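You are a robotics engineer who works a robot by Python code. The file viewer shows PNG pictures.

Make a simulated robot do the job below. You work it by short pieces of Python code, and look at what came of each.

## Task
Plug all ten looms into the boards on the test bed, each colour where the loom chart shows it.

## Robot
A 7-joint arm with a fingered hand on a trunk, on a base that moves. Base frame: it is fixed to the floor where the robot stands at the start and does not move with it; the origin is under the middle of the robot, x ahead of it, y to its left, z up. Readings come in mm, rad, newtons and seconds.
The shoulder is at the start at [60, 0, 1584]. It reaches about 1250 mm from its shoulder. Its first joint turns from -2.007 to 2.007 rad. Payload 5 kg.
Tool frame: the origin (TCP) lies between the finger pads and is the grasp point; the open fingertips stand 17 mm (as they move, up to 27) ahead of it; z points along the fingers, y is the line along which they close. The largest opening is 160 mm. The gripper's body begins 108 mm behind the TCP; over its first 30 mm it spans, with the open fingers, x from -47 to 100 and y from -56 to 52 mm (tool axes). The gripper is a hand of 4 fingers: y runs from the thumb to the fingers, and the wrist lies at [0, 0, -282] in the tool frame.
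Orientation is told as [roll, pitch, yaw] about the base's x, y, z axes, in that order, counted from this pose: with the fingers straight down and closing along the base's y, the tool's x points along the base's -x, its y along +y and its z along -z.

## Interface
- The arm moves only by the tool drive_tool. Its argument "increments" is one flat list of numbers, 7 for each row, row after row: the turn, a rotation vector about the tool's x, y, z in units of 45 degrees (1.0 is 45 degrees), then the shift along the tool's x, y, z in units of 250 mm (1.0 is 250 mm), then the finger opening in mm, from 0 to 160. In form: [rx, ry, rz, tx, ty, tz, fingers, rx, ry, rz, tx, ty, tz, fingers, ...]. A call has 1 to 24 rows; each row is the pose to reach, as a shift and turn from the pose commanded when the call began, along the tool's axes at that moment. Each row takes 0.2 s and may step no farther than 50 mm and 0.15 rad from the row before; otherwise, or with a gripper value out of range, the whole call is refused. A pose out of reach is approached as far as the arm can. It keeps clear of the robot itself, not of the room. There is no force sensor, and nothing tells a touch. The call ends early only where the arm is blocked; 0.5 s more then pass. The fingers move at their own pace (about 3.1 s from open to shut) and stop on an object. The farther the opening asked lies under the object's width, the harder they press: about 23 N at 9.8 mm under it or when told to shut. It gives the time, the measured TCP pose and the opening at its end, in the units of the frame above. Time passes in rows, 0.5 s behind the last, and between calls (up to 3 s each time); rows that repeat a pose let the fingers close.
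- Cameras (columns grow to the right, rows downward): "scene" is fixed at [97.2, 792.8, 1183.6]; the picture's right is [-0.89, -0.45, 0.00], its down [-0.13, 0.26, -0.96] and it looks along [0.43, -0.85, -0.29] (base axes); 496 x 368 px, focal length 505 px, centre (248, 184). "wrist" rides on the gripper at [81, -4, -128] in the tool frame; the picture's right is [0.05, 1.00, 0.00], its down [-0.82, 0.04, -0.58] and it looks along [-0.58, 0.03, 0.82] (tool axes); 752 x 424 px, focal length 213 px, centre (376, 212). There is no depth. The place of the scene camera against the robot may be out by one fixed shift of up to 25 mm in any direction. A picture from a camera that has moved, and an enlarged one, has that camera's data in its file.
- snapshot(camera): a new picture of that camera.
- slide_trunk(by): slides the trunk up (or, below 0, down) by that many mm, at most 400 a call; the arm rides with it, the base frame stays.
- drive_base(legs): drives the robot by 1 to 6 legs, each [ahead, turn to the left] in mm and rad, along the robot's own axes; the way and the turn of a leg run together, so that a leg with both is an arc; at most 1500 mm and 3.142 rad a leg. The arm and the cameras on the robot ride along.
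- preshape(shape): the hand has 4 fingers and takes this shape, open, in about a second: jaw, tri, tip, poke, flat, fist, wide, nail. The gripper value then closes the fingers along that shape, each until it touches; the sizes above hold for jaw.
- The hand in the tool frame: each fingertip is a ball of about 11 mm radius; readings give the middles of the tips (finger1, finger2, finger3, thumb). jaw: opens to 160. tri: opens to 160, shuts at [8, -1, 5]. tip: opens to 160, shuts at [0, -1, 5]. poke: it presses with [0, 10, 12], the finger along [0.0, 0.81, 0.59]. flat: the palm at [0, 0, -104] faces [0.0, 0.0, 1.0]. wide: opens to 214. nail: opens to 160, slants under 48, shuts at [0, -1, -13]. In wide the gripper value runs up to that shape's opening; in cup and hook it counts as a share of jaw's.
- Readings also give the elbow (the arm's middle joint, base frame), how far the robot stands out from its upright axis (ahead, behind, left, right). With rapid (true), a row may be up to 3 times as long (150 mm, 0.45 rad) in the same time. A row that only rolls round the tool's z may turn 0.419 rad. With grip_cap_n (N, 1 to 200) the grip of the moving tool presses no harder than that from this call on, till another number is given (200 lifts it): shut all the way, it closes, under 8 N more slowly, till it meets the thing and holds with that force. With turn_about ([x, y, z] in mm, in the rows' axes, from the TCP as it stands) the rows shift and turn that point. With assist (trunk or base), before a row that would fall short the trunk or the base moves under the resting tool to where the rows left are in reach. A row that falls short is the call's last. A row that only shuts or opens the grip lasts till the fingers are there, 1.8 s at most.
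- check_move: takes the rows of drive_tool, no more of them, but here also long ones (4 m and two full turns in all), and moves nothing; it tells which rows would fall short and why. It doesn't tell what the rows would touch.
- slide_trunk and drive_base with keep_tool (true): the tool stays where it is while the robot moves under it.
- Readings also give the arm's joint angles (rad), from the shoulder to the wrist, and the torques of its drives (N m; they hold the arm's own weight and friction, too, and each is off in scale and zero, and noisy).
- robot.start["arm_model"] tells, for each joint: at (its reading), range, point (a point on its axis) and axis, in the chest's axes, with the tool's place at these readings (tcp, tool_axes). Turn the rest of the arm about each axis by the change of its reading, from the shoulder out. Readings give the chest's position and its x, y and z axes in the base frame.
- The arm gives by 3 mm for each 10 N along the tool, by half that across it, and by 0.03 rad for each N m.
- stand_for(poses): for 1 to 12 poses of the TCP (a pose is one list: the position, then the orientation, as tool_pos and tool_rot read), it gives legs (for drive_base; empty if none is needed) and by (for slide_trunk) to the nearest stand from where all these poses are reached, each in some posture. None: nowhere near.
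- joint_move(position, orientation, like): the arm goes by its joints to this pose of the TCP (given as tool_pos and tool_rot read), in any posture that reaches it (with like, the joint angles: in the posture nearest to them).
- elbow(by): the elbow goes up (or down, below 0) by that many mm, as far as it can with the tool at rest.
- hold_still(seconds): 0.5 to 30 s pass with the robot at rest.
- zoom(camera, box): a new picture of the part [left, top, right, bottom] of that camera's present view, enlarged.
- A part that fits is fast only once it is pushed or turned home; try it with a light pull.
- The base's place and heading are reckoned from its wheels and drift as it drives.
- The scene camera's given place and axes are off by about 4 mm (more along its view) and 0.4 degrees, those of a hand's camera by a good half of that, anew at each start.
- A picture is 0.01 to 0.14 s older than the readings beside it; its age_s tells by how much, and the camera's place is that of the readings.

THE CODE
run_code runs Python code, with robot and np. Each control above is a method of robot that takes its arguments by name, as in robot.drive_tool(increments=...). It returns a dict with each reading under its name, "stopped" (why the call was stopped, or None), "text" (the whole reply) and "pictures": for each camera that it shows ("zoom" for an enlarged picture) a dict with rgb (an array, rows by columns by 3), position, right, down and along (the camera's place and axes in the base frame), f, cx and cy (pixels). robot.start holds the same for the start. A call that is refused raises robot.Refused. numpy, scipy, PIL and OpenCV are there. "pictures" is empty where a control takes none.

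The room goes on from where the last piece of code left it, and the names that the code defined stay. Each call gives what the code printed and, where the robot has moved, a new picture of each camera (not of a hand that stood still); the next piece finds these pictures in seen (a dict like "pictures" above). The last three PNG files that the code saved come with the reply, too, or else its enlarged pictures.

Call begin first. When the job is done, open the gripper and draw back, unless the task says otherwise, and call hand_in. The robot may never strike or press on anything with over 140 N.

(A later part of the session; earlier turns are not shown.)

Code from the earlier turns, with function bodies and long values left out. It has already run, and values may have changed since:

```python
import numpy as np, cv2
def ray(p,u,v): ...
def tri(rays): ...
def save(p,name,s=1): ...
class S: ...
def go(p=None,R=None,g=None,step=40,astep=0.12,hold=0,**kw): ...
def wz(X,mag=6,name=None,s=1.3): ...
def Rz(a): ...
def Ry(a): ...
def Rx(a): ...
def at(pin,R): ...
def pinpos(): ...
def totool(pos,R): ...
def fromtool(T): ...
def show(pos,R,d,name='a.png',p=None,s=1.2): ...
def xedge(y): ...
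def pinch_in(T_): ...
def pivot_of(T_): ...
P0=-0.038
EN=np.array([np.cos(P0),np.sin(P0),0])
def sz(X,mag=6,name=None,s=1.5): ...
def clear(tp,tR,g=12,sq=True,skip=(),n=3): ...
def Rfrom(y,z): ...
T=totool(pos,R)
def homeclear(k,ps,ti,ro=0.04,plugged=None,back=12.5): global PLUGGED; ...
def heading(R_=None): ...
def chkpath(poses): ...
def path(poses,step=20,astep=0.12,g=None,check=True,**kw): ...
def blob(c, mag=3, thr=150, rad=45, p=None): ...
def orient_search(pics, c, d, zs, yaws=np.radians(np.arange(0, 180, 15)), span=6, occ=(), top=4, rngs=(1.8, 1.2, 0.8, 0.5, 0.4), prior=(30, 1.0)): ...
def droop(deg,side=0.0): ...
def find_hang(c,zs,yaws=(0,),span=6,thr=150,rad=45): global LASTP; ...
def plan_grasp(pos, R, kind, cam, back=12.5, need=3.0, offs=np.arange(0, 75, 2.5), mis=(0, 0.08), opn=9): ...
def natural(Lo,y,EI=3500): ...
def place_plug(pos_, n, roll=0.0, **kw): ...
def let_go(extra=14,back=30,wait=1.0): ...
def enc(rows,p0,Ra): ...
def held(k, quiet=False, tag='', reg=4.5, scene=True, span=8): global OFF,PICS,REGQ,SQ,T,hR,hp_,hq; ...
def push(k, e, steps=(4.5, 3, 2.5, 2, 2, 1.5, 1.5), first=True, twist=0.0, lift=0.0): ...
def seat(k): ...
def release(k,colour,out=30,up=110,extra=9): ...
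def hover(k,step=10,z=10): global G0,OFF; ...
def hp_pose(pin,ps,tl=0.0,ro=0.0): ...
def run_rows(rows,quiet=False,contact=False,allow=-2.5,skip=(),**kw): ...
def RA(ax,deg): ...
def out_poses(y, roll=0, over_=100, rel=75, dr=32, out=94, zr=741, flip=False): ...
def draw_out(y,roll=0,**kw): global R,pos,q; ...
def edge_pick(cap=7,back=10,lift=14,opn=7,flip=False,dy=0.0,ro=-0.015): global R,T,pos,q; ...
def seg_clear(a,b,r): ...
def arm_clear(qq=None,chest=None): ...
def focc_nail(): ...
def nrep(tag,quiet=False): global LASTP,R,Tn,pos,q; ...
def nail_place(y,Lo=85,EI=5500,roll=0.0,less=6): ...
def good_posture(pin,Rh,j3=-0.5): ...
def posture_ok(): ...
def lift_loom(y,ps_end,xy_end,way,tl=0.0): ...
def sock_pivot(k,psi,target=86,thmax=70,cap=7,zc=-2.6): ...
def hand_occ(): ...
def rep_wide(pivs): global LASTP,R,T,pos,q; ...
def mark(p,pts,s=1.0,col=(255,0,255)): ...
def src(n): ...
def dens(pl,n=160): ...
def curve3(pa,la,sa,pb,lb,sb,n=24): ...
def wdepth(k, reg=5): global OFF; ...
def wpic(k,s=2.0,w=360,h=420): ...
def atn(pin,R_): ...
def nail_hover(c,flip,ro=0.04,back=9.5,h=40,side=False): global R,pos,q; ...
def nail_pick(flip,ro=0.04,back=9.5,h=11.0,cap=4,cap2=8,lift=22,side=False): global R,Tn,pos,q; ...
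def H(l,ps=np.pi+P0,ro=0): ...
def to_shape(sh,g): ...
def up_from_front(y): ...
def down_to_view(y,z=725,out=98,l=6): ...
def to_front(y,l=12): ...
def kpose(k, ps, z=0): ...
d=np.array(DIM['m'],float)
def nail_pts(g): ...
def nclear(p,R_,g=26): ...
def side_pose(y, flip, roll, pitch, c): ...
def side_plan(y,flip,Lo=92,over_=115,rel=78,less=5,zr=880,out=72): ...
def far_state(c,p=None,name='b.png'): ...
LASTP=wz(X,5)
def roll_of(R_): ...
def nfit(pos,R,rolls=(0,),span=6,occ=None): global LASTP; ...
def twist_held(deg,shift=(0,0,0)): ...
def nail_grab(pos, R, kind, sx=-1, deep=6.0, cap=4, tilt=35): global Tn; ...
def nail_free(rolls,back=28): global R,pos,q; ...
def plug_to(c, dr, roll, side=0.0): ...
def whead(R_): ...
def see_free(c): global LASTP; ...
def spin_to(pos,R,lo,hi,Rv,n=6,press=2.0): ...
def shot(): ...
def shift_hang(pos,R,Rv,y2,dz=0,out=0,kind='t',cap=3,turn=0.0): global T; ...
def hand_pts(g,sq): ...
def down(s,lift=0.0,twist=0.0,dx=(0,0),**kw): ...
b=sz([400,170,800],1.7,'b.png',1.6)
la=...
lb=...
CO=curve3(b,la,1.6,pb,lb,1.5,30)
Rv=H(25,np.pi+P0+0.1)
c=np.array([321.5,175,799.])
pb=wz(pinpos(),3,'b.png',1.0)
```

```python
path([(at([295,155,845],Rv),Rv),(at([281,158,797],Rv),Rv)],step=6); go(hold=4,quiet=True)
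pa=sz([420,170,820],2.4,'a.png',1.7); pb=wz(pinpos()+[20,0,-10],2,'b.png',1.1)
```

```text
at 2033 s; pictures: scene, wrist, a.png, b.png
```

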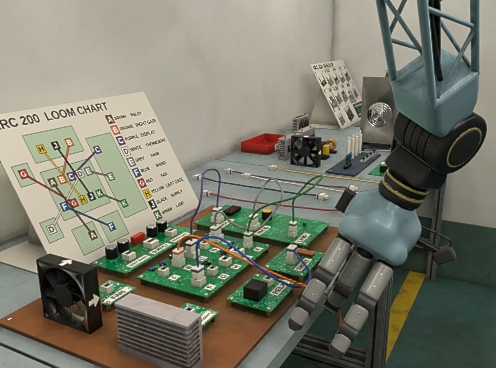

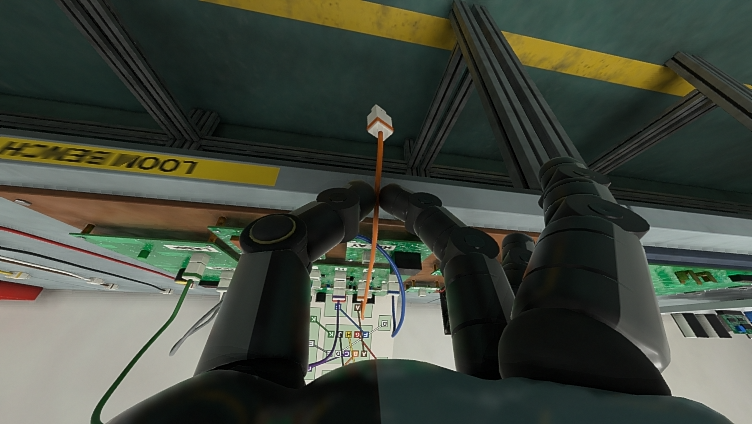

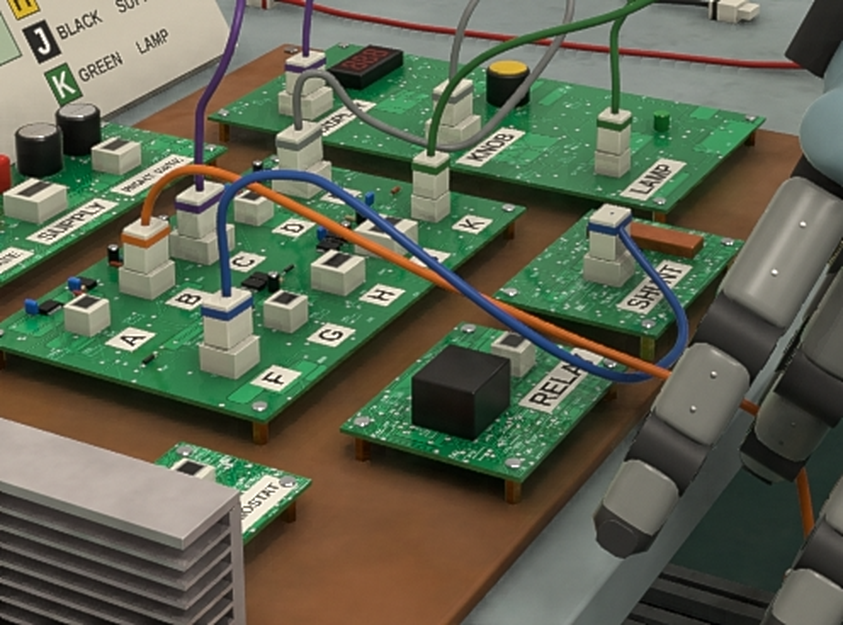

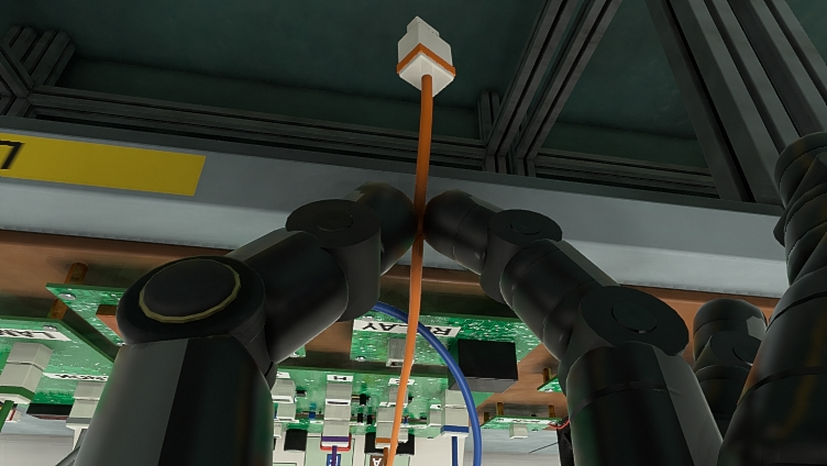

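```python
print(clear(at([283,158,775],Rv),Rv,16,False,n=2))
path([(at([283,158,776],Rv),Rv)],step=5); go(g=22,hold=5,quiet=True); go(S.cp+[-12,0,14],step=4,quiet=True); Rv=H(22,np.pi+P0+0.15)
path([(at([240,160,775],Rv),Rv),(at([240,160,745],Rv),Rv)],step=8); go(hold=6,quiet=True)
pos,R,q=find_hang([280,160,715],[droop(90)],np.arange(-90,90,15),rad=45,thr=120); show(pos,R,d); print(whead(R)); b=sz([400,170,800],1.7,'b.png',1.6)
```

```text
[(12.7, 'th', 'bench'), (39.6, 'idle-30', 'bed')]
hang [288.01 161.66 723.44] nose [ 0.13  0.21 -0.97] droop 97 width [-0.99  0.1  -0.11] q 0.29 from edge 22
174.44121881572266
at 2042 s; pictures: scene, wrist, a.png, b.png
```

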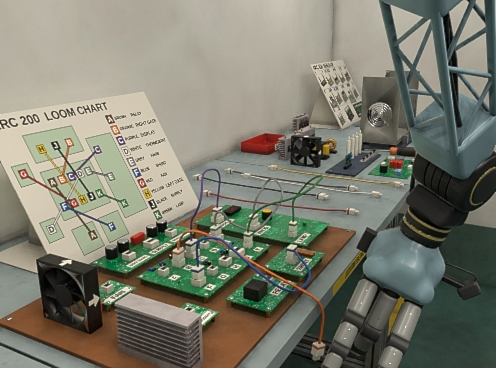

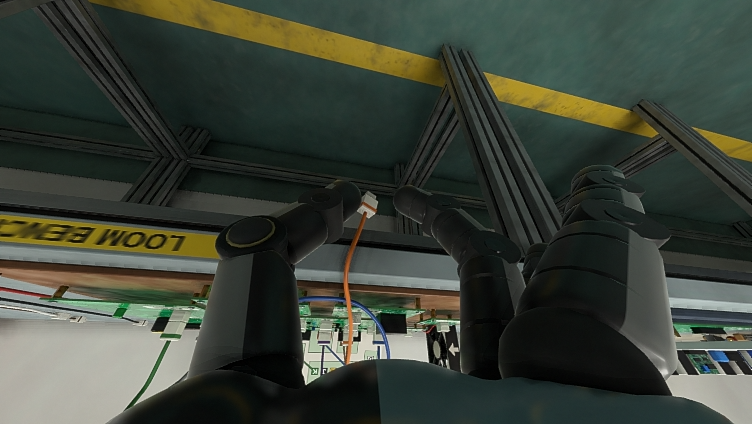

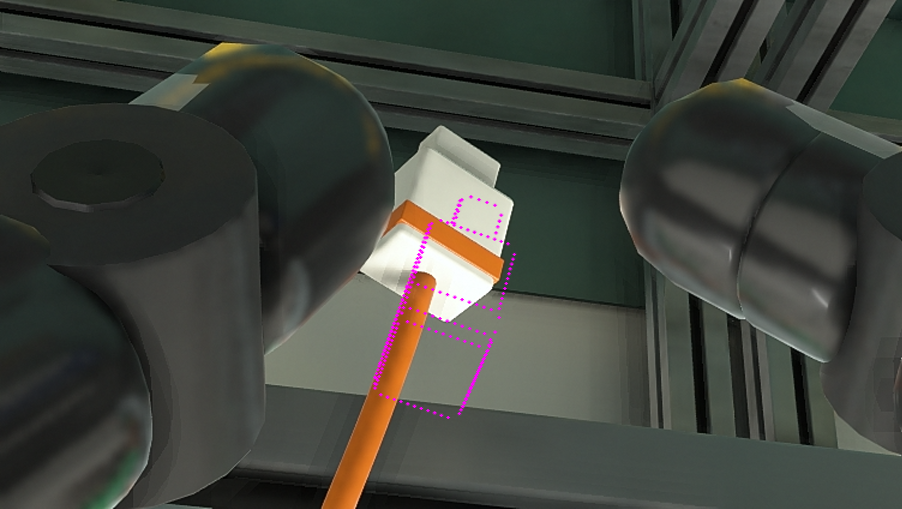

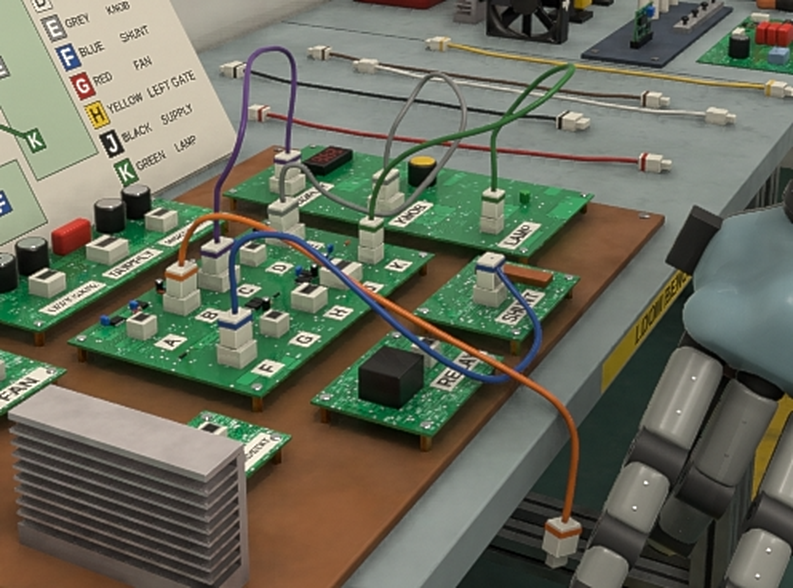

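```python
X,e=tri([ray(LASTP,440/1.2,225/1.2),ray(b,561/1.6,540/1.6)]); print(X,e)
LASTP=wz(X,6); r=orient_search([LASTP],X,d,[droop(90)],np.radians(np.arange(-90,90,15)),5,hand_occ(),prior=(25,1.0)); pos,R=r[0],r[1]; print(pos,R[:,2],whead(R),r[3],xedge(pos[1])-pos[0]); show(pos,R,d)
for kind,mis in (('w',(0,.15,.3,.42)),('t',(0,.15,.3))):
    try: plan_grasp(pos,R,kind,-1,back=13,mis=mis,need=1.5)
    except RuntimeError: print(kind,'none')
```

```text
[302.41 160.26 706.66] [0.0005029645144282219, 0.0005029645143227758]
[302.55 161.53 700.07] [ 0.1   0.19 -0.98] 64.51648766005042 0.9206766511859565 7.829312634210794
w none
plan: off 67.5 mis 0.3 (3.8, 'th', 'bench') heading 228 z [ 0.66  0.73 -0.18]
at 2042 s; pictures: a.png
```

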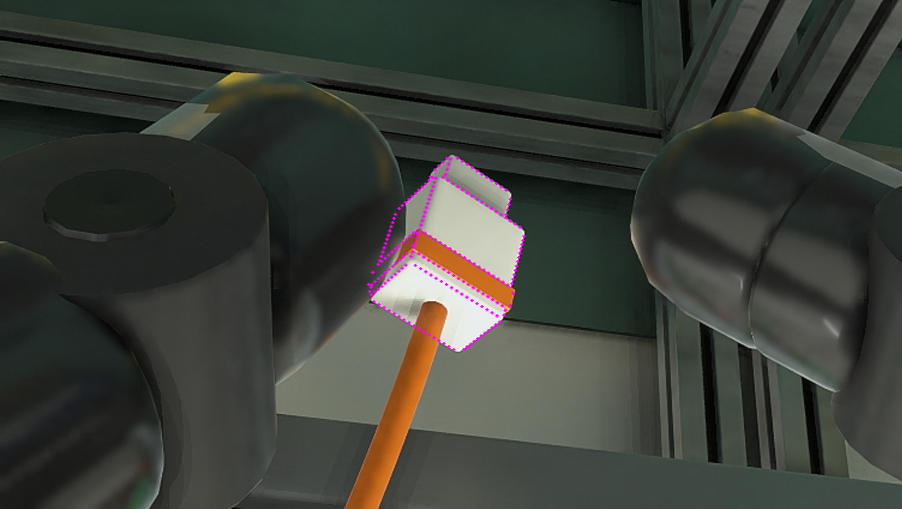

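```python
hp,hR_=pos.copy(),R.copy()
Rv=H(20,np.pi+P0+0.1); go(at([245,150,800],Rv),Rv,step=10,quiet=True,hold=3)
pb=wz([320,160,770],2.2,'b.png',1.5)
```

```text
at 2044 s; pictures: scene, wrist, b.png
```

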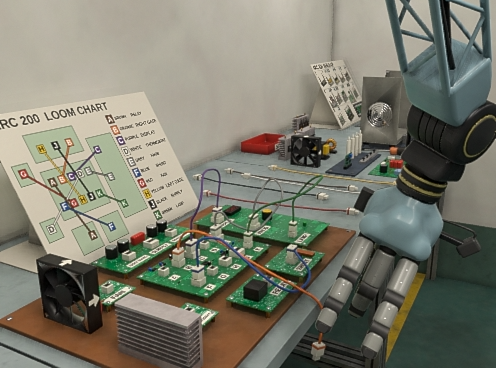

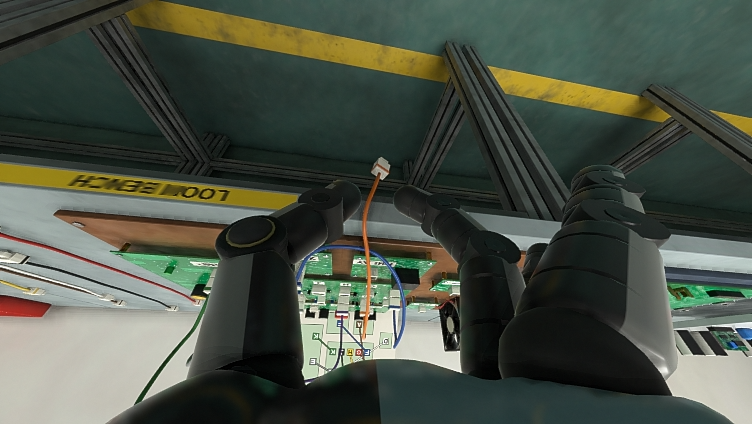

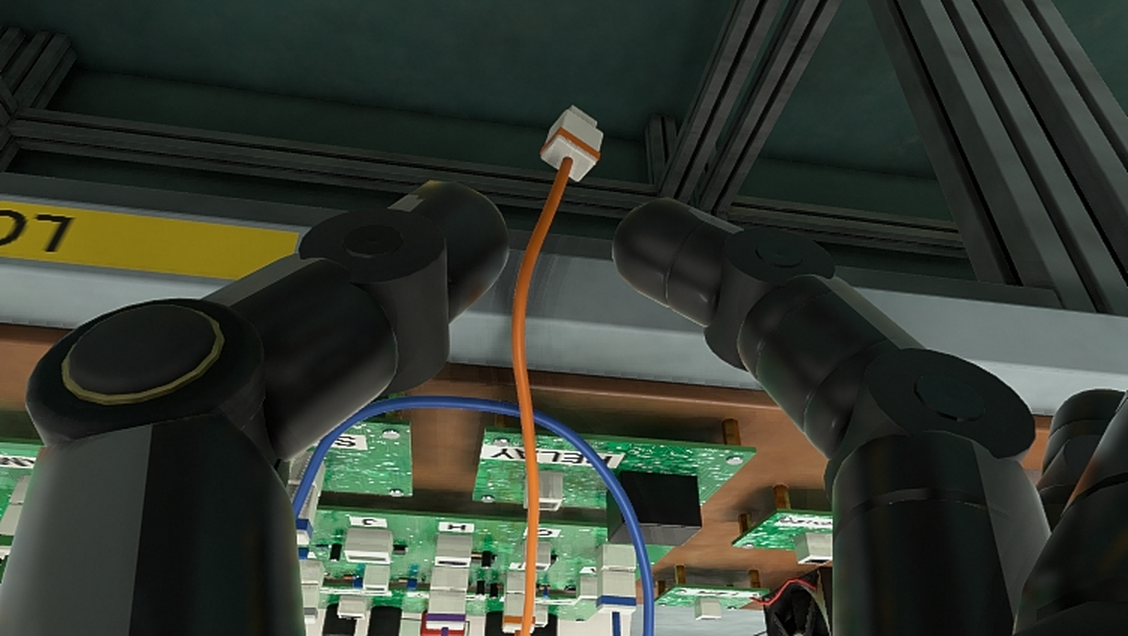

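```python
CO=curve3(b,[(510,375),(540,392),(567,415),(576,445),(574,480),(567,520)],1.6,pb,[(526,412),(521,370),(519,330),(524,282),(541,228),(567,162)],1.5,12); print(CO.round(0))
i=np.argmin(np.abs(CO[:,2]-776)); c=CO[i]; Rv=H(28,np.pi+P0+0.15); print(c,clear(at(c,Rv),Rv,16,False,n=2),clear(at(c,Rv),Rv,2,True,n=2))
save(pb,'a.png',0.3)
```

```text
length 99 gap mean 0.2 max 1.1
[[338. 150. 796.]
 [330. 148. 793.]
 [322. 147. 789.]
 [315. 145. 785.]
 [308. 145. 779.]
 [303. 145. 771.]
 [300. 147. 763.]
 [299. 149. 754.]
 [299. 151. 745.]
 [299. 153. 737.]
 [300. 156. 728.]
 [300. 158. 719.]]
[307.76 144.81 778.76] [(-13.3, 'th', 'bench'), (13.4, 'th', 'bed')] [(-12.4, 'th', 'bench'), (6.0, 'idle-30', 'bed')]
at 2044 s; pictures: a.png
```

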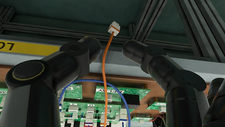

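```python
pin=hp-12*hR_[:,2]; print(pin,hR_.T); IDLE=110
for ro in (0,0.2,-0.2):
  print('roll',ro)
  for yw in (-10,0,8,15,22,30,40,50):
    print(yw,[min(clear(at(pin,H(l,np.pi+P0+np.radians(yw),ro)),H(l,np.pi+P0+np.radians(yw),ro),g_,sq,n=1)[0][0] for g_,sq in ((24,False),(13,True))) for l in (25,30,35,40,45,50,60)])
IDLE=None; save(pb,'a.png',0.2)
```

```text
[301.31 159.24 711.78] [[-0.9   0.43 -0.01]
 [ 0.42  0.88  0.22]
 [ 0.1   0.19 -0.98]]
roll 0
-10 [-31.0, -29.3, -27.2, -25.6, -24.2, -22.5, -19.3]
0 [-18.9, -17.2, -15.7, -14.9, -13.5, -12.1, -9.8]
8 [-8.0, -6.6, -5.3, -4.0, -1.9, 0.5, 5.6]
15 [-4.5, -2.1, 0.1, 2.3, 4.4, 6.4, 10.2]
22 [-9.5, -7.2, -4.8, -2.4, -0.0, 2.3, 6.7]
30 [-16.6, -13.4, -11.1, -8.8, -6.3, -3.7, 1.7]
40 [-27.5, -24.2, -21.0, -18.1, -15.4, -13.2, -8.5]
50 [-34.8, -35.0, -32.4, -29.9, -27.4, -23.8, -17.6]
roll 0.2
-10 [-31.2, -30.2, -31.3, -30.8, -30.8, -29.7, -27.3]
0 [-25.6, -24.1, -22.0, -19.8, -17.4, -15.0, -9.8]
8 [-11.3, -9.5, -7.5, -5.3, -3.0, -0.6, 4.5]
15 [-3.6, -0.3, 2.9, 5.9, 8.8, 11.2, 13.2]
22 [-10.9, -7.3, -3.8, -0.2, 3.3, 6.7, 10.4]
30 [-21.0, -17.1, -13.2, -9.6, -6.0, -2.0, 6.6]
40 [-29.8, -26.7, -24.0, -20.4, -17.0, -12.8, -2.8]
50 [-35.9, -34.2, -30.4, -26.8, -23.2, -19.9, -11.0]
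roll -0.2
-10 [-23.9, -21.1, -18.3, -15.4, -12.9, -10.1, -4.6]
0 [-13.0, -9.9, -6.8, -4.0, -1.2, 1.5, 5.9]
8 [-0.8, 1.0, 2.8, 4.5, 6.2, 7.6, 9.5]
15 [-4.7, -3.0, -1.3, 0.4, 2.1, 3.8, 6.9]
22 [-8.7, -7.0, -5.3, -3.6, -2.0, -0.3, 2.9]
30 [-13.1, -11.4, -9.8, -8.2, -6.6, -4.9, -1.5]
40 [-20.3, -17.2, -15.7, -14.4, -13.2, -11.5, -8.4]
50 [-27.4, -25.5, -24.5, -22.5, -20.6, -19.1, -16.7]
at 2044 s; pictures: a.png
```

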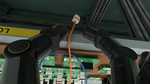

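```python
for tl in (25,30,35,40,45): print(tl,[homeclear('RGATE',np.pi,-np.radians(tl),ro,None,13) for ro in (0.0,0.06,0.12)])
IDLE=110
for ro in (0.1,0,-0.1):
  print('roll',ro)
  for yw in (4,8,11,14):
    print(yw,[min(clear(at(pin,H(l,np.pi+P0+np.radians(yw),ro)),H(l,np.pi+P0+np.radians(yw),ro),g_,sq,n=1)[0][:2] for g_,sq in ((24,False),(13,True))) for l in (38,42,46)])
IDLE=None; save(pb,'a.png',0.2)
```

```text
25 [(0.6, 'idle+30', 'gates'), (6.3, 'idle+30', 'gates'), (7.1, 'thnail', 'gates')]
30 [(-1.7, 'idle+30', 'gates'), (4.0, 'idle+30', 'gates'), (7.2, 'thnail', 'gates')]
35 [(-3.9, 'idle+30', 'gates'), (1.8, 'idle+30', 'gates'), (7.3, 'thnail', 'gates')]
40 [(-6.0, 'idle+30', 'gates'), (-0.3, 'idle+30', 'gates'), (5.5, 'idle+30', 'gates')]
45 [(-7.9, 'idle+30', 'gates'), (-2.2, 'idle+30', 'gates'), (3.6, 'idle+30', 'gates')]
roll 0.1
4 [(-13.2, 'idle-30'), (-11.4, 'idle-30'), (-9.5, 'idle-30')]
8 [(-5.6, 'idle-30'), (-3.8, 'idle-30'), (-2.0, 'idle-30')]
11 [(0.1, 'idle-30'), (1.8, 'idle-30'), (3.7, 'idle-30')]
14 [(3.6, 'th'), (5.6, 'th'), (7.4, 'th')]
roll 0
4 [(-10.8, 'idle-30'), (-10.0, 'idle-30'), (-9.2, 'idle-30')]
8 [(-4.7, 'idle-30'), (-3.3, 'idle-30'), (-1.5, 'idle-30')]
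11 [(0.9, 'idle-30'), (2.5, 'idle-30'), (4.3, 'idle-30')]
14 [(2.1, 'th'), (3.8, 'th'), (5.4, 'th')]
roll -0.1
4 [(-5.0, 'idle-30'), (-3.2, 'idle-30'), (-2.1, 'idle-30')]
8 [(1.3, 'idle-30'), (2.7, 'idle-30'), (3.8, 'idle-30')]
11 [(2.6, 'th'), (4.1, 'th'), (5.6, 'th')]
14 [(0.9, 'th'), (2.4, 'th'), (3.8, 'th')]
at 2044 s; pictures: a.png
```

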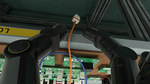

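```python
Rg=H(42,np.pi+P0+np.radians(12.5),0.13); xb=Rg[:,0]*[1,1,0]; xb/=np.linalg.norm(xb); ay=Rg[:,1]
pp=[(at([255,160,735],H(32,np.pi+P0+0.15)),H(32,np.pi+P0+0.15)),(at(pin+xb*24+[0,0,2],Rg),Rg)]
print(chkpath(pp+[(at(pin,Rg),Rg)])[:150]); path(pp,step=8,astep=0.08,g=24); go(hold=2,quiet=True)
pos,R,q=nfit(hp,hR_,(0,),span=6,occ=hand_occ()); print(whead(R)); pin=pos-13*R[:,2]
path([(at(pin+xb*17+ay*10,Rg),Rg),(at(pin-xb*1+ay*10,Rg),Rg)],step=2.5); go(hold=3,quiet=True)
pos,R,q=nfit(pos+ay*4,R,(0,-15,-30,15,30),span=8,occ=hand_occ()); print(whead(R),pinch_in(totool(pos,R)),S.r['joint angles']); show(pos,R,d)
```

```text
every row is in reach
fingertips at the last pose, as now bent (base frame): [[238.0, 276.0, 725.0], [293.0, 183.0, 716.0], [283.0, 280.0, 765.0], [30
plug [303.15 162.22 700.65] nose [ 0.09  0.19 -0.98] roll 24 q 0.76
64.41578037557059
plug [305.69 172.97 703.69] nose [ 0.15  0.35 -0.93] roll 24 q 0.84
65.13519994530073 [  2.82  -0.49 -12.  ] [-0.995, 1.684, -0.297, 2.176, 0.197, -1.3, -0.726]
at 2052 s; pictures: scene, wrist, a.png
```

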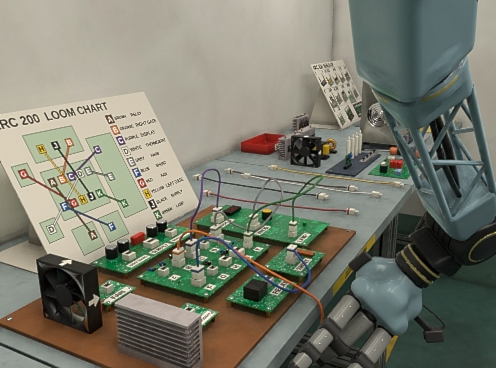

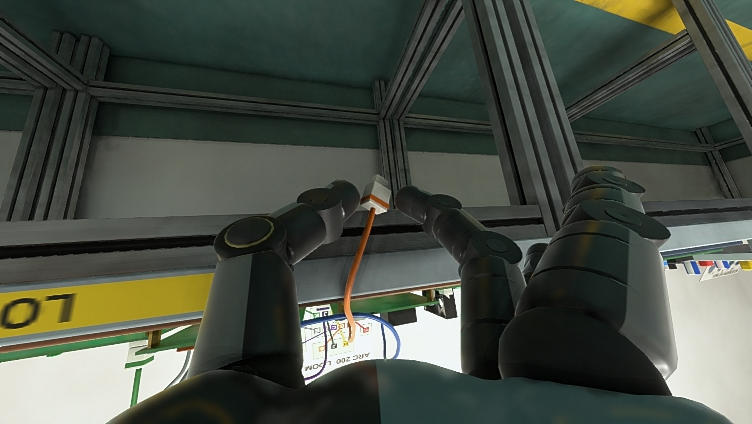

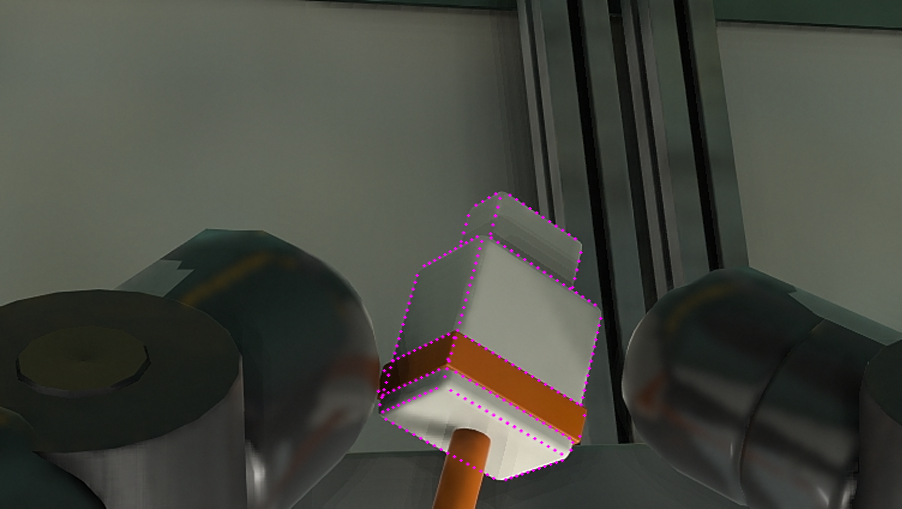

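```python
go(at(pin+ay*1,Rg),Rg,step=3,quiet=True,hold=3); pos,R,q=nfit(hp,hR_,(0,),span=7,occ=hand_occ()); pin=pos-12*R[:,2]
go(at(pin,Rg),Rg,step=3,quiet=True); T=totool(pos,R); go(g=0,hold=6,grip_cap_n=2,quiet=True); print(S.g)
for cap in (2,4):
    go(hold=6,grip_cap_n=cap,quiet=True); p2,R2,q=nfit(pos,R,(0,-15,-30,15,30,50),span=5,occ=hand_occ()); T=totool(p2,R2); print(S.g,whead(R2),pinch_in(T),T[1][:,1],np.degrees(pivot_of(T))); pos,R=p2,R2
show(pos,R,d)
```

```text
plug [303.54 164.42 700.67] nose [ 0.11  0.24 -0.97] roll 25 q 0.82
GUARD row 0 (-5.4, 'idle-30', 'bench') [299.04 160.48 715.94]
Traceback (most recent call last):
  File "code328", line 2, in <module>
    go(at(pin,Rg),Rg,step=3,quiet=True); T=totool(pos,R); go(g=0,hold=6,grip_cap_n=2,quiet=True); print(S.g)
                                                          ~~^^^^^^^^^^^^^^^^^^^^^^^^^^^^^^^^^^^^
RuntimeError: guard
at 2054 s; pictures: scene, wrist, 2562_zoom.png
```

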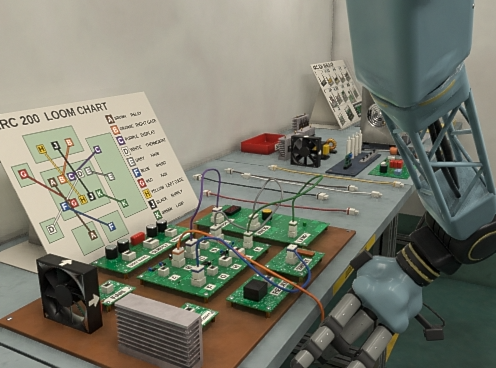

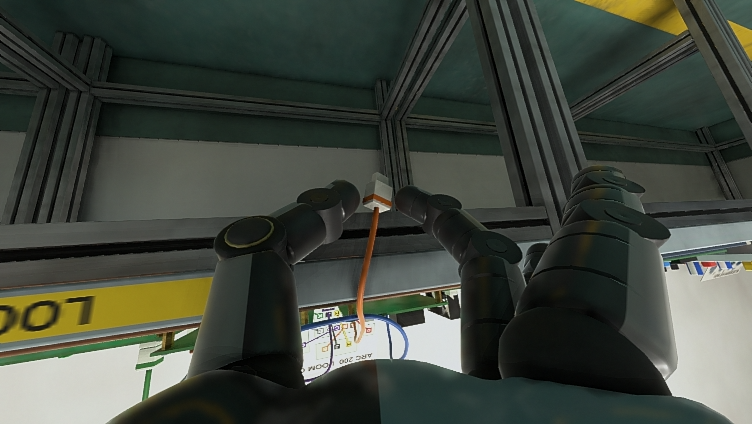

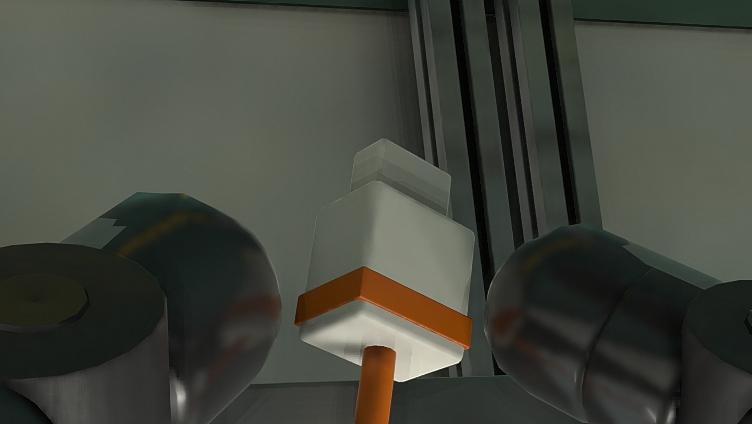

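```python
IDLE=111
go(g=0,hold=6,grip_cap_n=3,quiet=True); print(S.g,S.r['fingertips'])
go(S.cp+[-20,0,3],step=4,quiet=True); IDLE=None
for cap in (3,6):
    go(hold=6,grip_cap_n=cap,quiet=True); p2,R2,q=nfit(*fromtool(T),(0,-15,-30,15,30,50),span=5,occ=hand_occ()); T=totool(p2,R2); print(S.g,whead(R2),pinch_in(T),T[1][:,1],np.degrees(pivot_of(T))); pos,R=p2,R2
show(pos,R,d)
```

```text
16.7 [[30.1, 111.1, -5.1], [-0.5, 20.2, 6.0], [-30.3, 110.4, -5.4], [-1.0, -20.4, 4.1]]
plug [283.49 164.89 703.46] nose [ 0.05  0.2  -0.98] roll 26 q 0.84
16.7 61.4658393482978 [  0.07  -1.11 -12.26] [-0.52  0.78  0.34] 53.06754747823758
plug [283.34 164.49 703.61] nose [ 0.05  0.18 -0.98] roll 27 q 0.88
16.5 60.9053465160822 [  0.    -0.93 -12.02] [-0.52  0.78  0.36] 52.88061302898372
at 2060 s; pictures: scene, wrist, a.png
```

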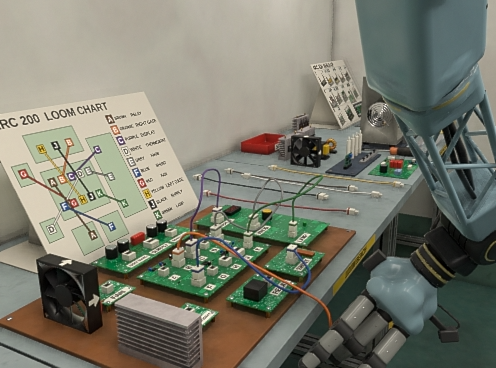

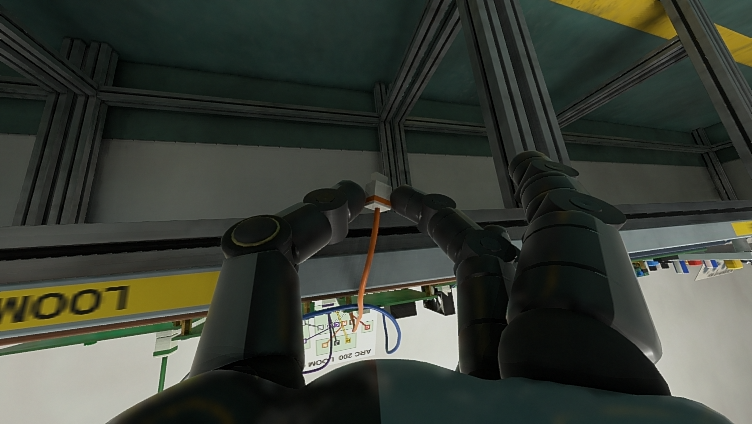

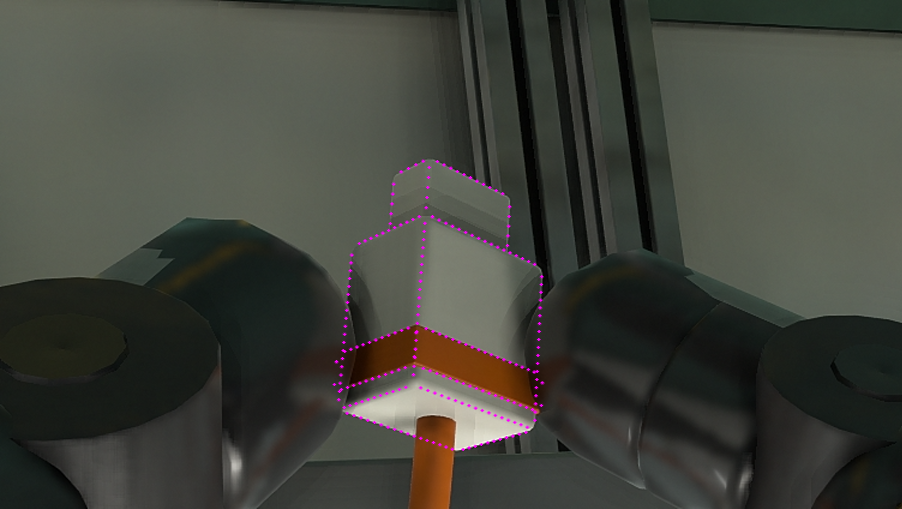

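```python
def plug_up(c,wh):
    # hand pose that holds the plug upright with its pinch at c and its width at heading wh (deg)
    B=Rfrom([np.cos(np.radians(wh)),np.sin(np.radians(wh)),0],[0,0,-1]); Rp=fromtool(T)[1]
    Rq=B@T[1].T; return at(c,Rq),Rq
R1=S.cR.copy(); R2=H(18,np.pi+P0+0.2)
pp=[(at([262,162,740],H(32,np.pi+P0+0.2)),H(32,np.pi+P0+0.2)),(at([262,162,810],R2),R2),(at([310,162,885],R2),R2),(at([385,162,975],R2),R2),plug_up([392,162,995],80),plug_up([388,162,1005],118)]
print(np.degrees(heading(pp[-1][1])),pp[-1][1][:,2],chkpath(pp)[:200])
path(pp,step=10,astep=0.07); go(hold=8,quiet=True); print(S.g,S.r['joint angles']); a=sz([450,160,950],2,'a.png',1.6)
```

```text
246.98230126593123 [ 0.26  0.54 -0.8 ] every row is in reach
fingertips at the last pose, as now bent (base frame): [[287.0, 178.0, 986.0], [366.0, 172.0, 1005.0], [304.0, 222.0, 1022.0], [402.0, 156.0, 1008.0]]
16.0 [-0.684, 1.007, -0.686, 2.337, -1.105, -1.169, -1.325]
at 2073 s; pictures: scene, wrist, a.png
```

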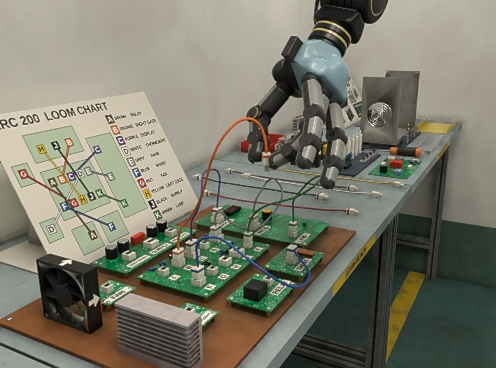

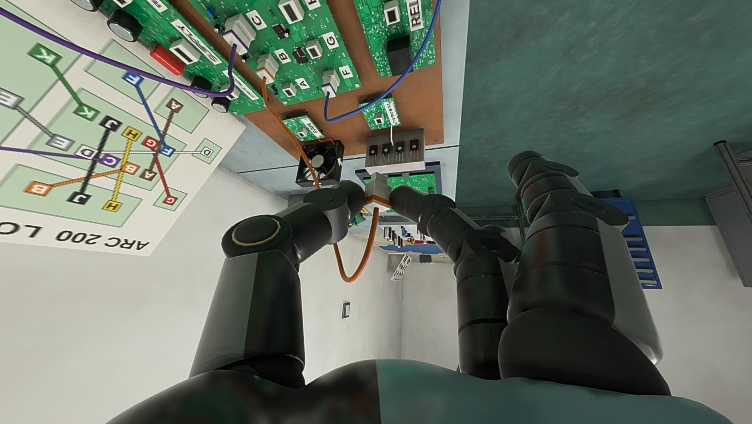

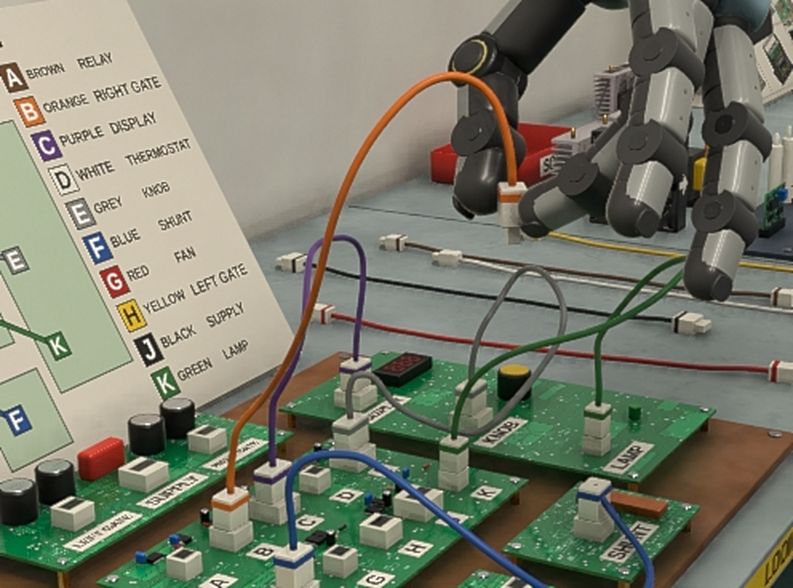

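```python
path([plug_up([380,162,1008],140)],step=8,astep=0.07); go(hold=8,quiet=True)
R3=H(20,np.pi+P0+0.75); R4=H(38,np.pi+P0+0.45,0.05); yy=145
pp=[plug_up([385,160,985],110),(at([315,150,885],R3),R3),(at([265,yy,815],R3),R3),(at([256,yy,750],R4),R4),(at([xedge(yy)-26,yy,716],R4),R4)]
print([clear(*p_,26,False,n=1)[0] for p_ in pp],[clear(*p_,16,True,n=1)[0] for p_ in pp])
path(pp,step=10,astep=0.07); go(g=28,hold=6,quiet=True); Rv=H(32,np.pi+P0+0.2); go(at([258,yy,728],Rv),Rv,step=5,astep=0.06,quiet=True,hold=8)
a=sz([300,yy,712],4); Xs=blob([300,yy,712],p=a,thr=130,rad=50); pw=wz([298,yy,712],3); Xw=blob([298,yy,712],p=pw,thr=110,rad=50); print(Xs,Xw)
save(pw,'a.png',1.2); save(a,'b.png',1.2)
```

```text
[(148.2, 'f2nail', 'cube'), (71.5, 'thnail', 'relayb'), (29.6, 'thnail', 'bench'), (28.8, 'thnail', 'bench'), (8.5, 'th', 'bench')] [(148.5, 'f2nail', 'cube'), (71.8, 'thnail', 'relayb'), (31.6, 'thnail', 'bench'), (31.0, 'thnail', 'bench'), (10.5, 'th', 'bench')]
[305.17 146.12 716.39] [298.69 143.04 712.68]
at 2092 s; pictures: scene, wrist, a.png, b.png
```

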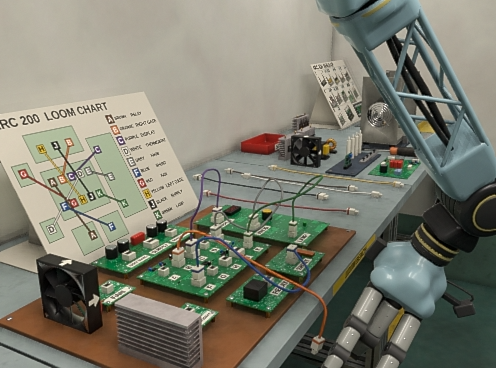

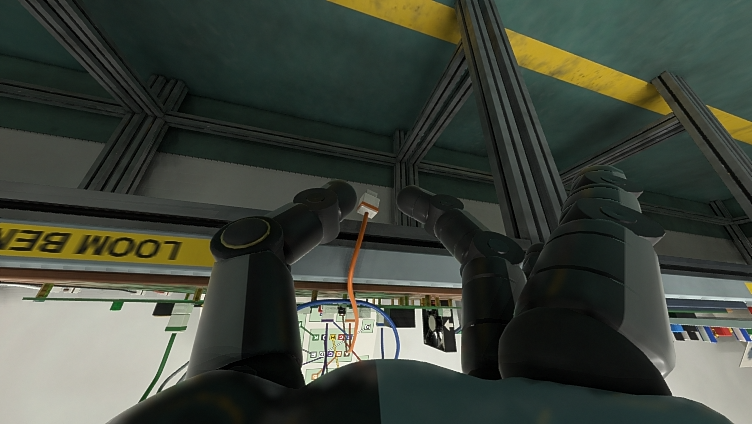

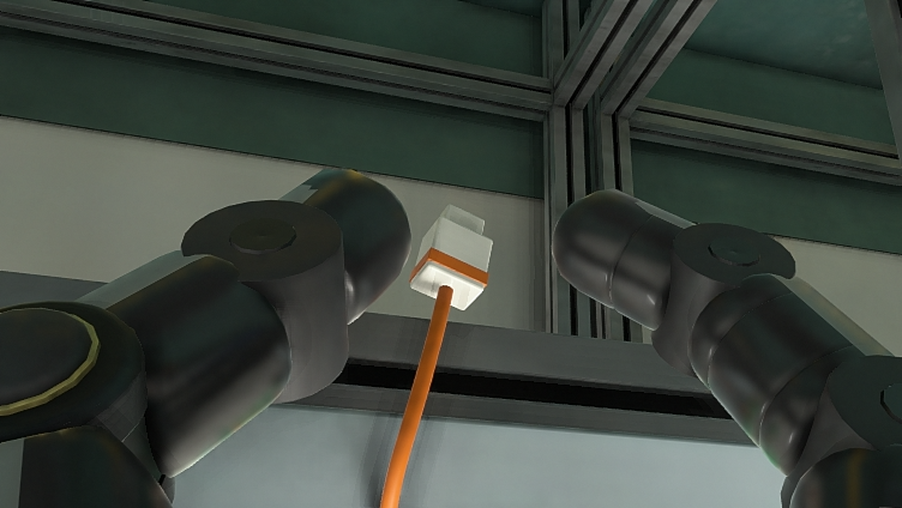

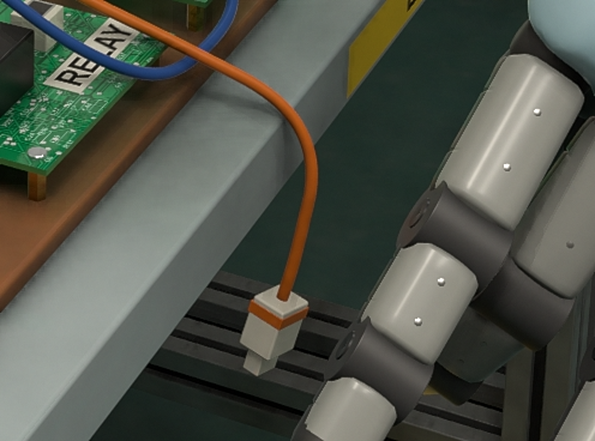

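```python
code='''
def best_grasp(pos,R,kind,back=13,need=2.0,wm=1.6,idle=111,top=3):
    # searches hand yaw, roll and lean for the pinch that is least askew and least tilted, at a light squeeze
    global IDLE
    a=R[:,1] if kind=='w' else R[:,0]; wd=d[0] if kind=='w' else d[1]; n=R[:,2]; pin=pos-back*n; B=Rfrom(a,n)
    if B[:,0]@EN>0: B=B@Rz(np.pi)
    IDLE=idle; out=[]; cand=[(off+wm*np.hypot(m,r),off,m,r) for off in range(10,62,4) for m in range(-24,25,4) for r in (-12,-6,0,6,12)]; cand.sort()
    for cost,off,m,r in cand:
        Rq=B@Rz(np.radians(m))@Rx(np.radians(-r))@Ry(-np.radians(off)); tp=at(pin,Rq); c=clear(tp,Rq,wd+7,False,n=1)[0]
        if c[0]<need: continue
        c=min(c,clear(tp,Rq,wd-3,True,n=1)[0])
        if c[0]>=need:
            out.append(Rq); print('off',off,'mis',m,'roll',r,c,'heading %.0f'%np.degrees(heading(Rq)),Rq[:,2])
            if len(out)>=top: break
    IDLE=None; return out[0] if out else None
'''
open('/workdir/runs/start0/h27.py','a').write(code); exec(code)
X,e=tri([ray(pw,453/1.2,260/1.2),ray(a,273/1.2,330/1.2)]); print(X,e)
LASTP=wz(X,6); r=orient_search([LASTP],X,d,[droop(90),droop(100,0.15)],np.radians(np.arange(-45,46,15)),5,hand_occ(),prior=(25,1.0)); pos,R=r[0],r[1]; print(pos,R[:,2],whead(R),r[3],xedge(pos[1])-pos[0]); show(pos,R,d)
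Rg=best_grasp(pos,R,'w')
```

```text
[307.74 147.59 707.94] [1.0207486101393493, 1.0207486101392071]
[310.01 148.63 701.36] [ 0.22  0.18 -0.96] 76.60801554891013 0.8651048632768484 -0.11236718330326312
off 30 mis -24 roll 12 (3.2, 'idle-30', 'bench') heading 194 [ 0.63  0.4  -0.66]
off 34 mis -24 roll 6 (3.7, 'idle-30', 'bench') heading 192 [ 0.7   0.31 -0.64]
off 38 mis -24 roll 0 (3.9, 'idle-30', 'bench') heading 190 [ 0.76  0.23 -0.6 ]
at 2092 s; pictures: a.png
```

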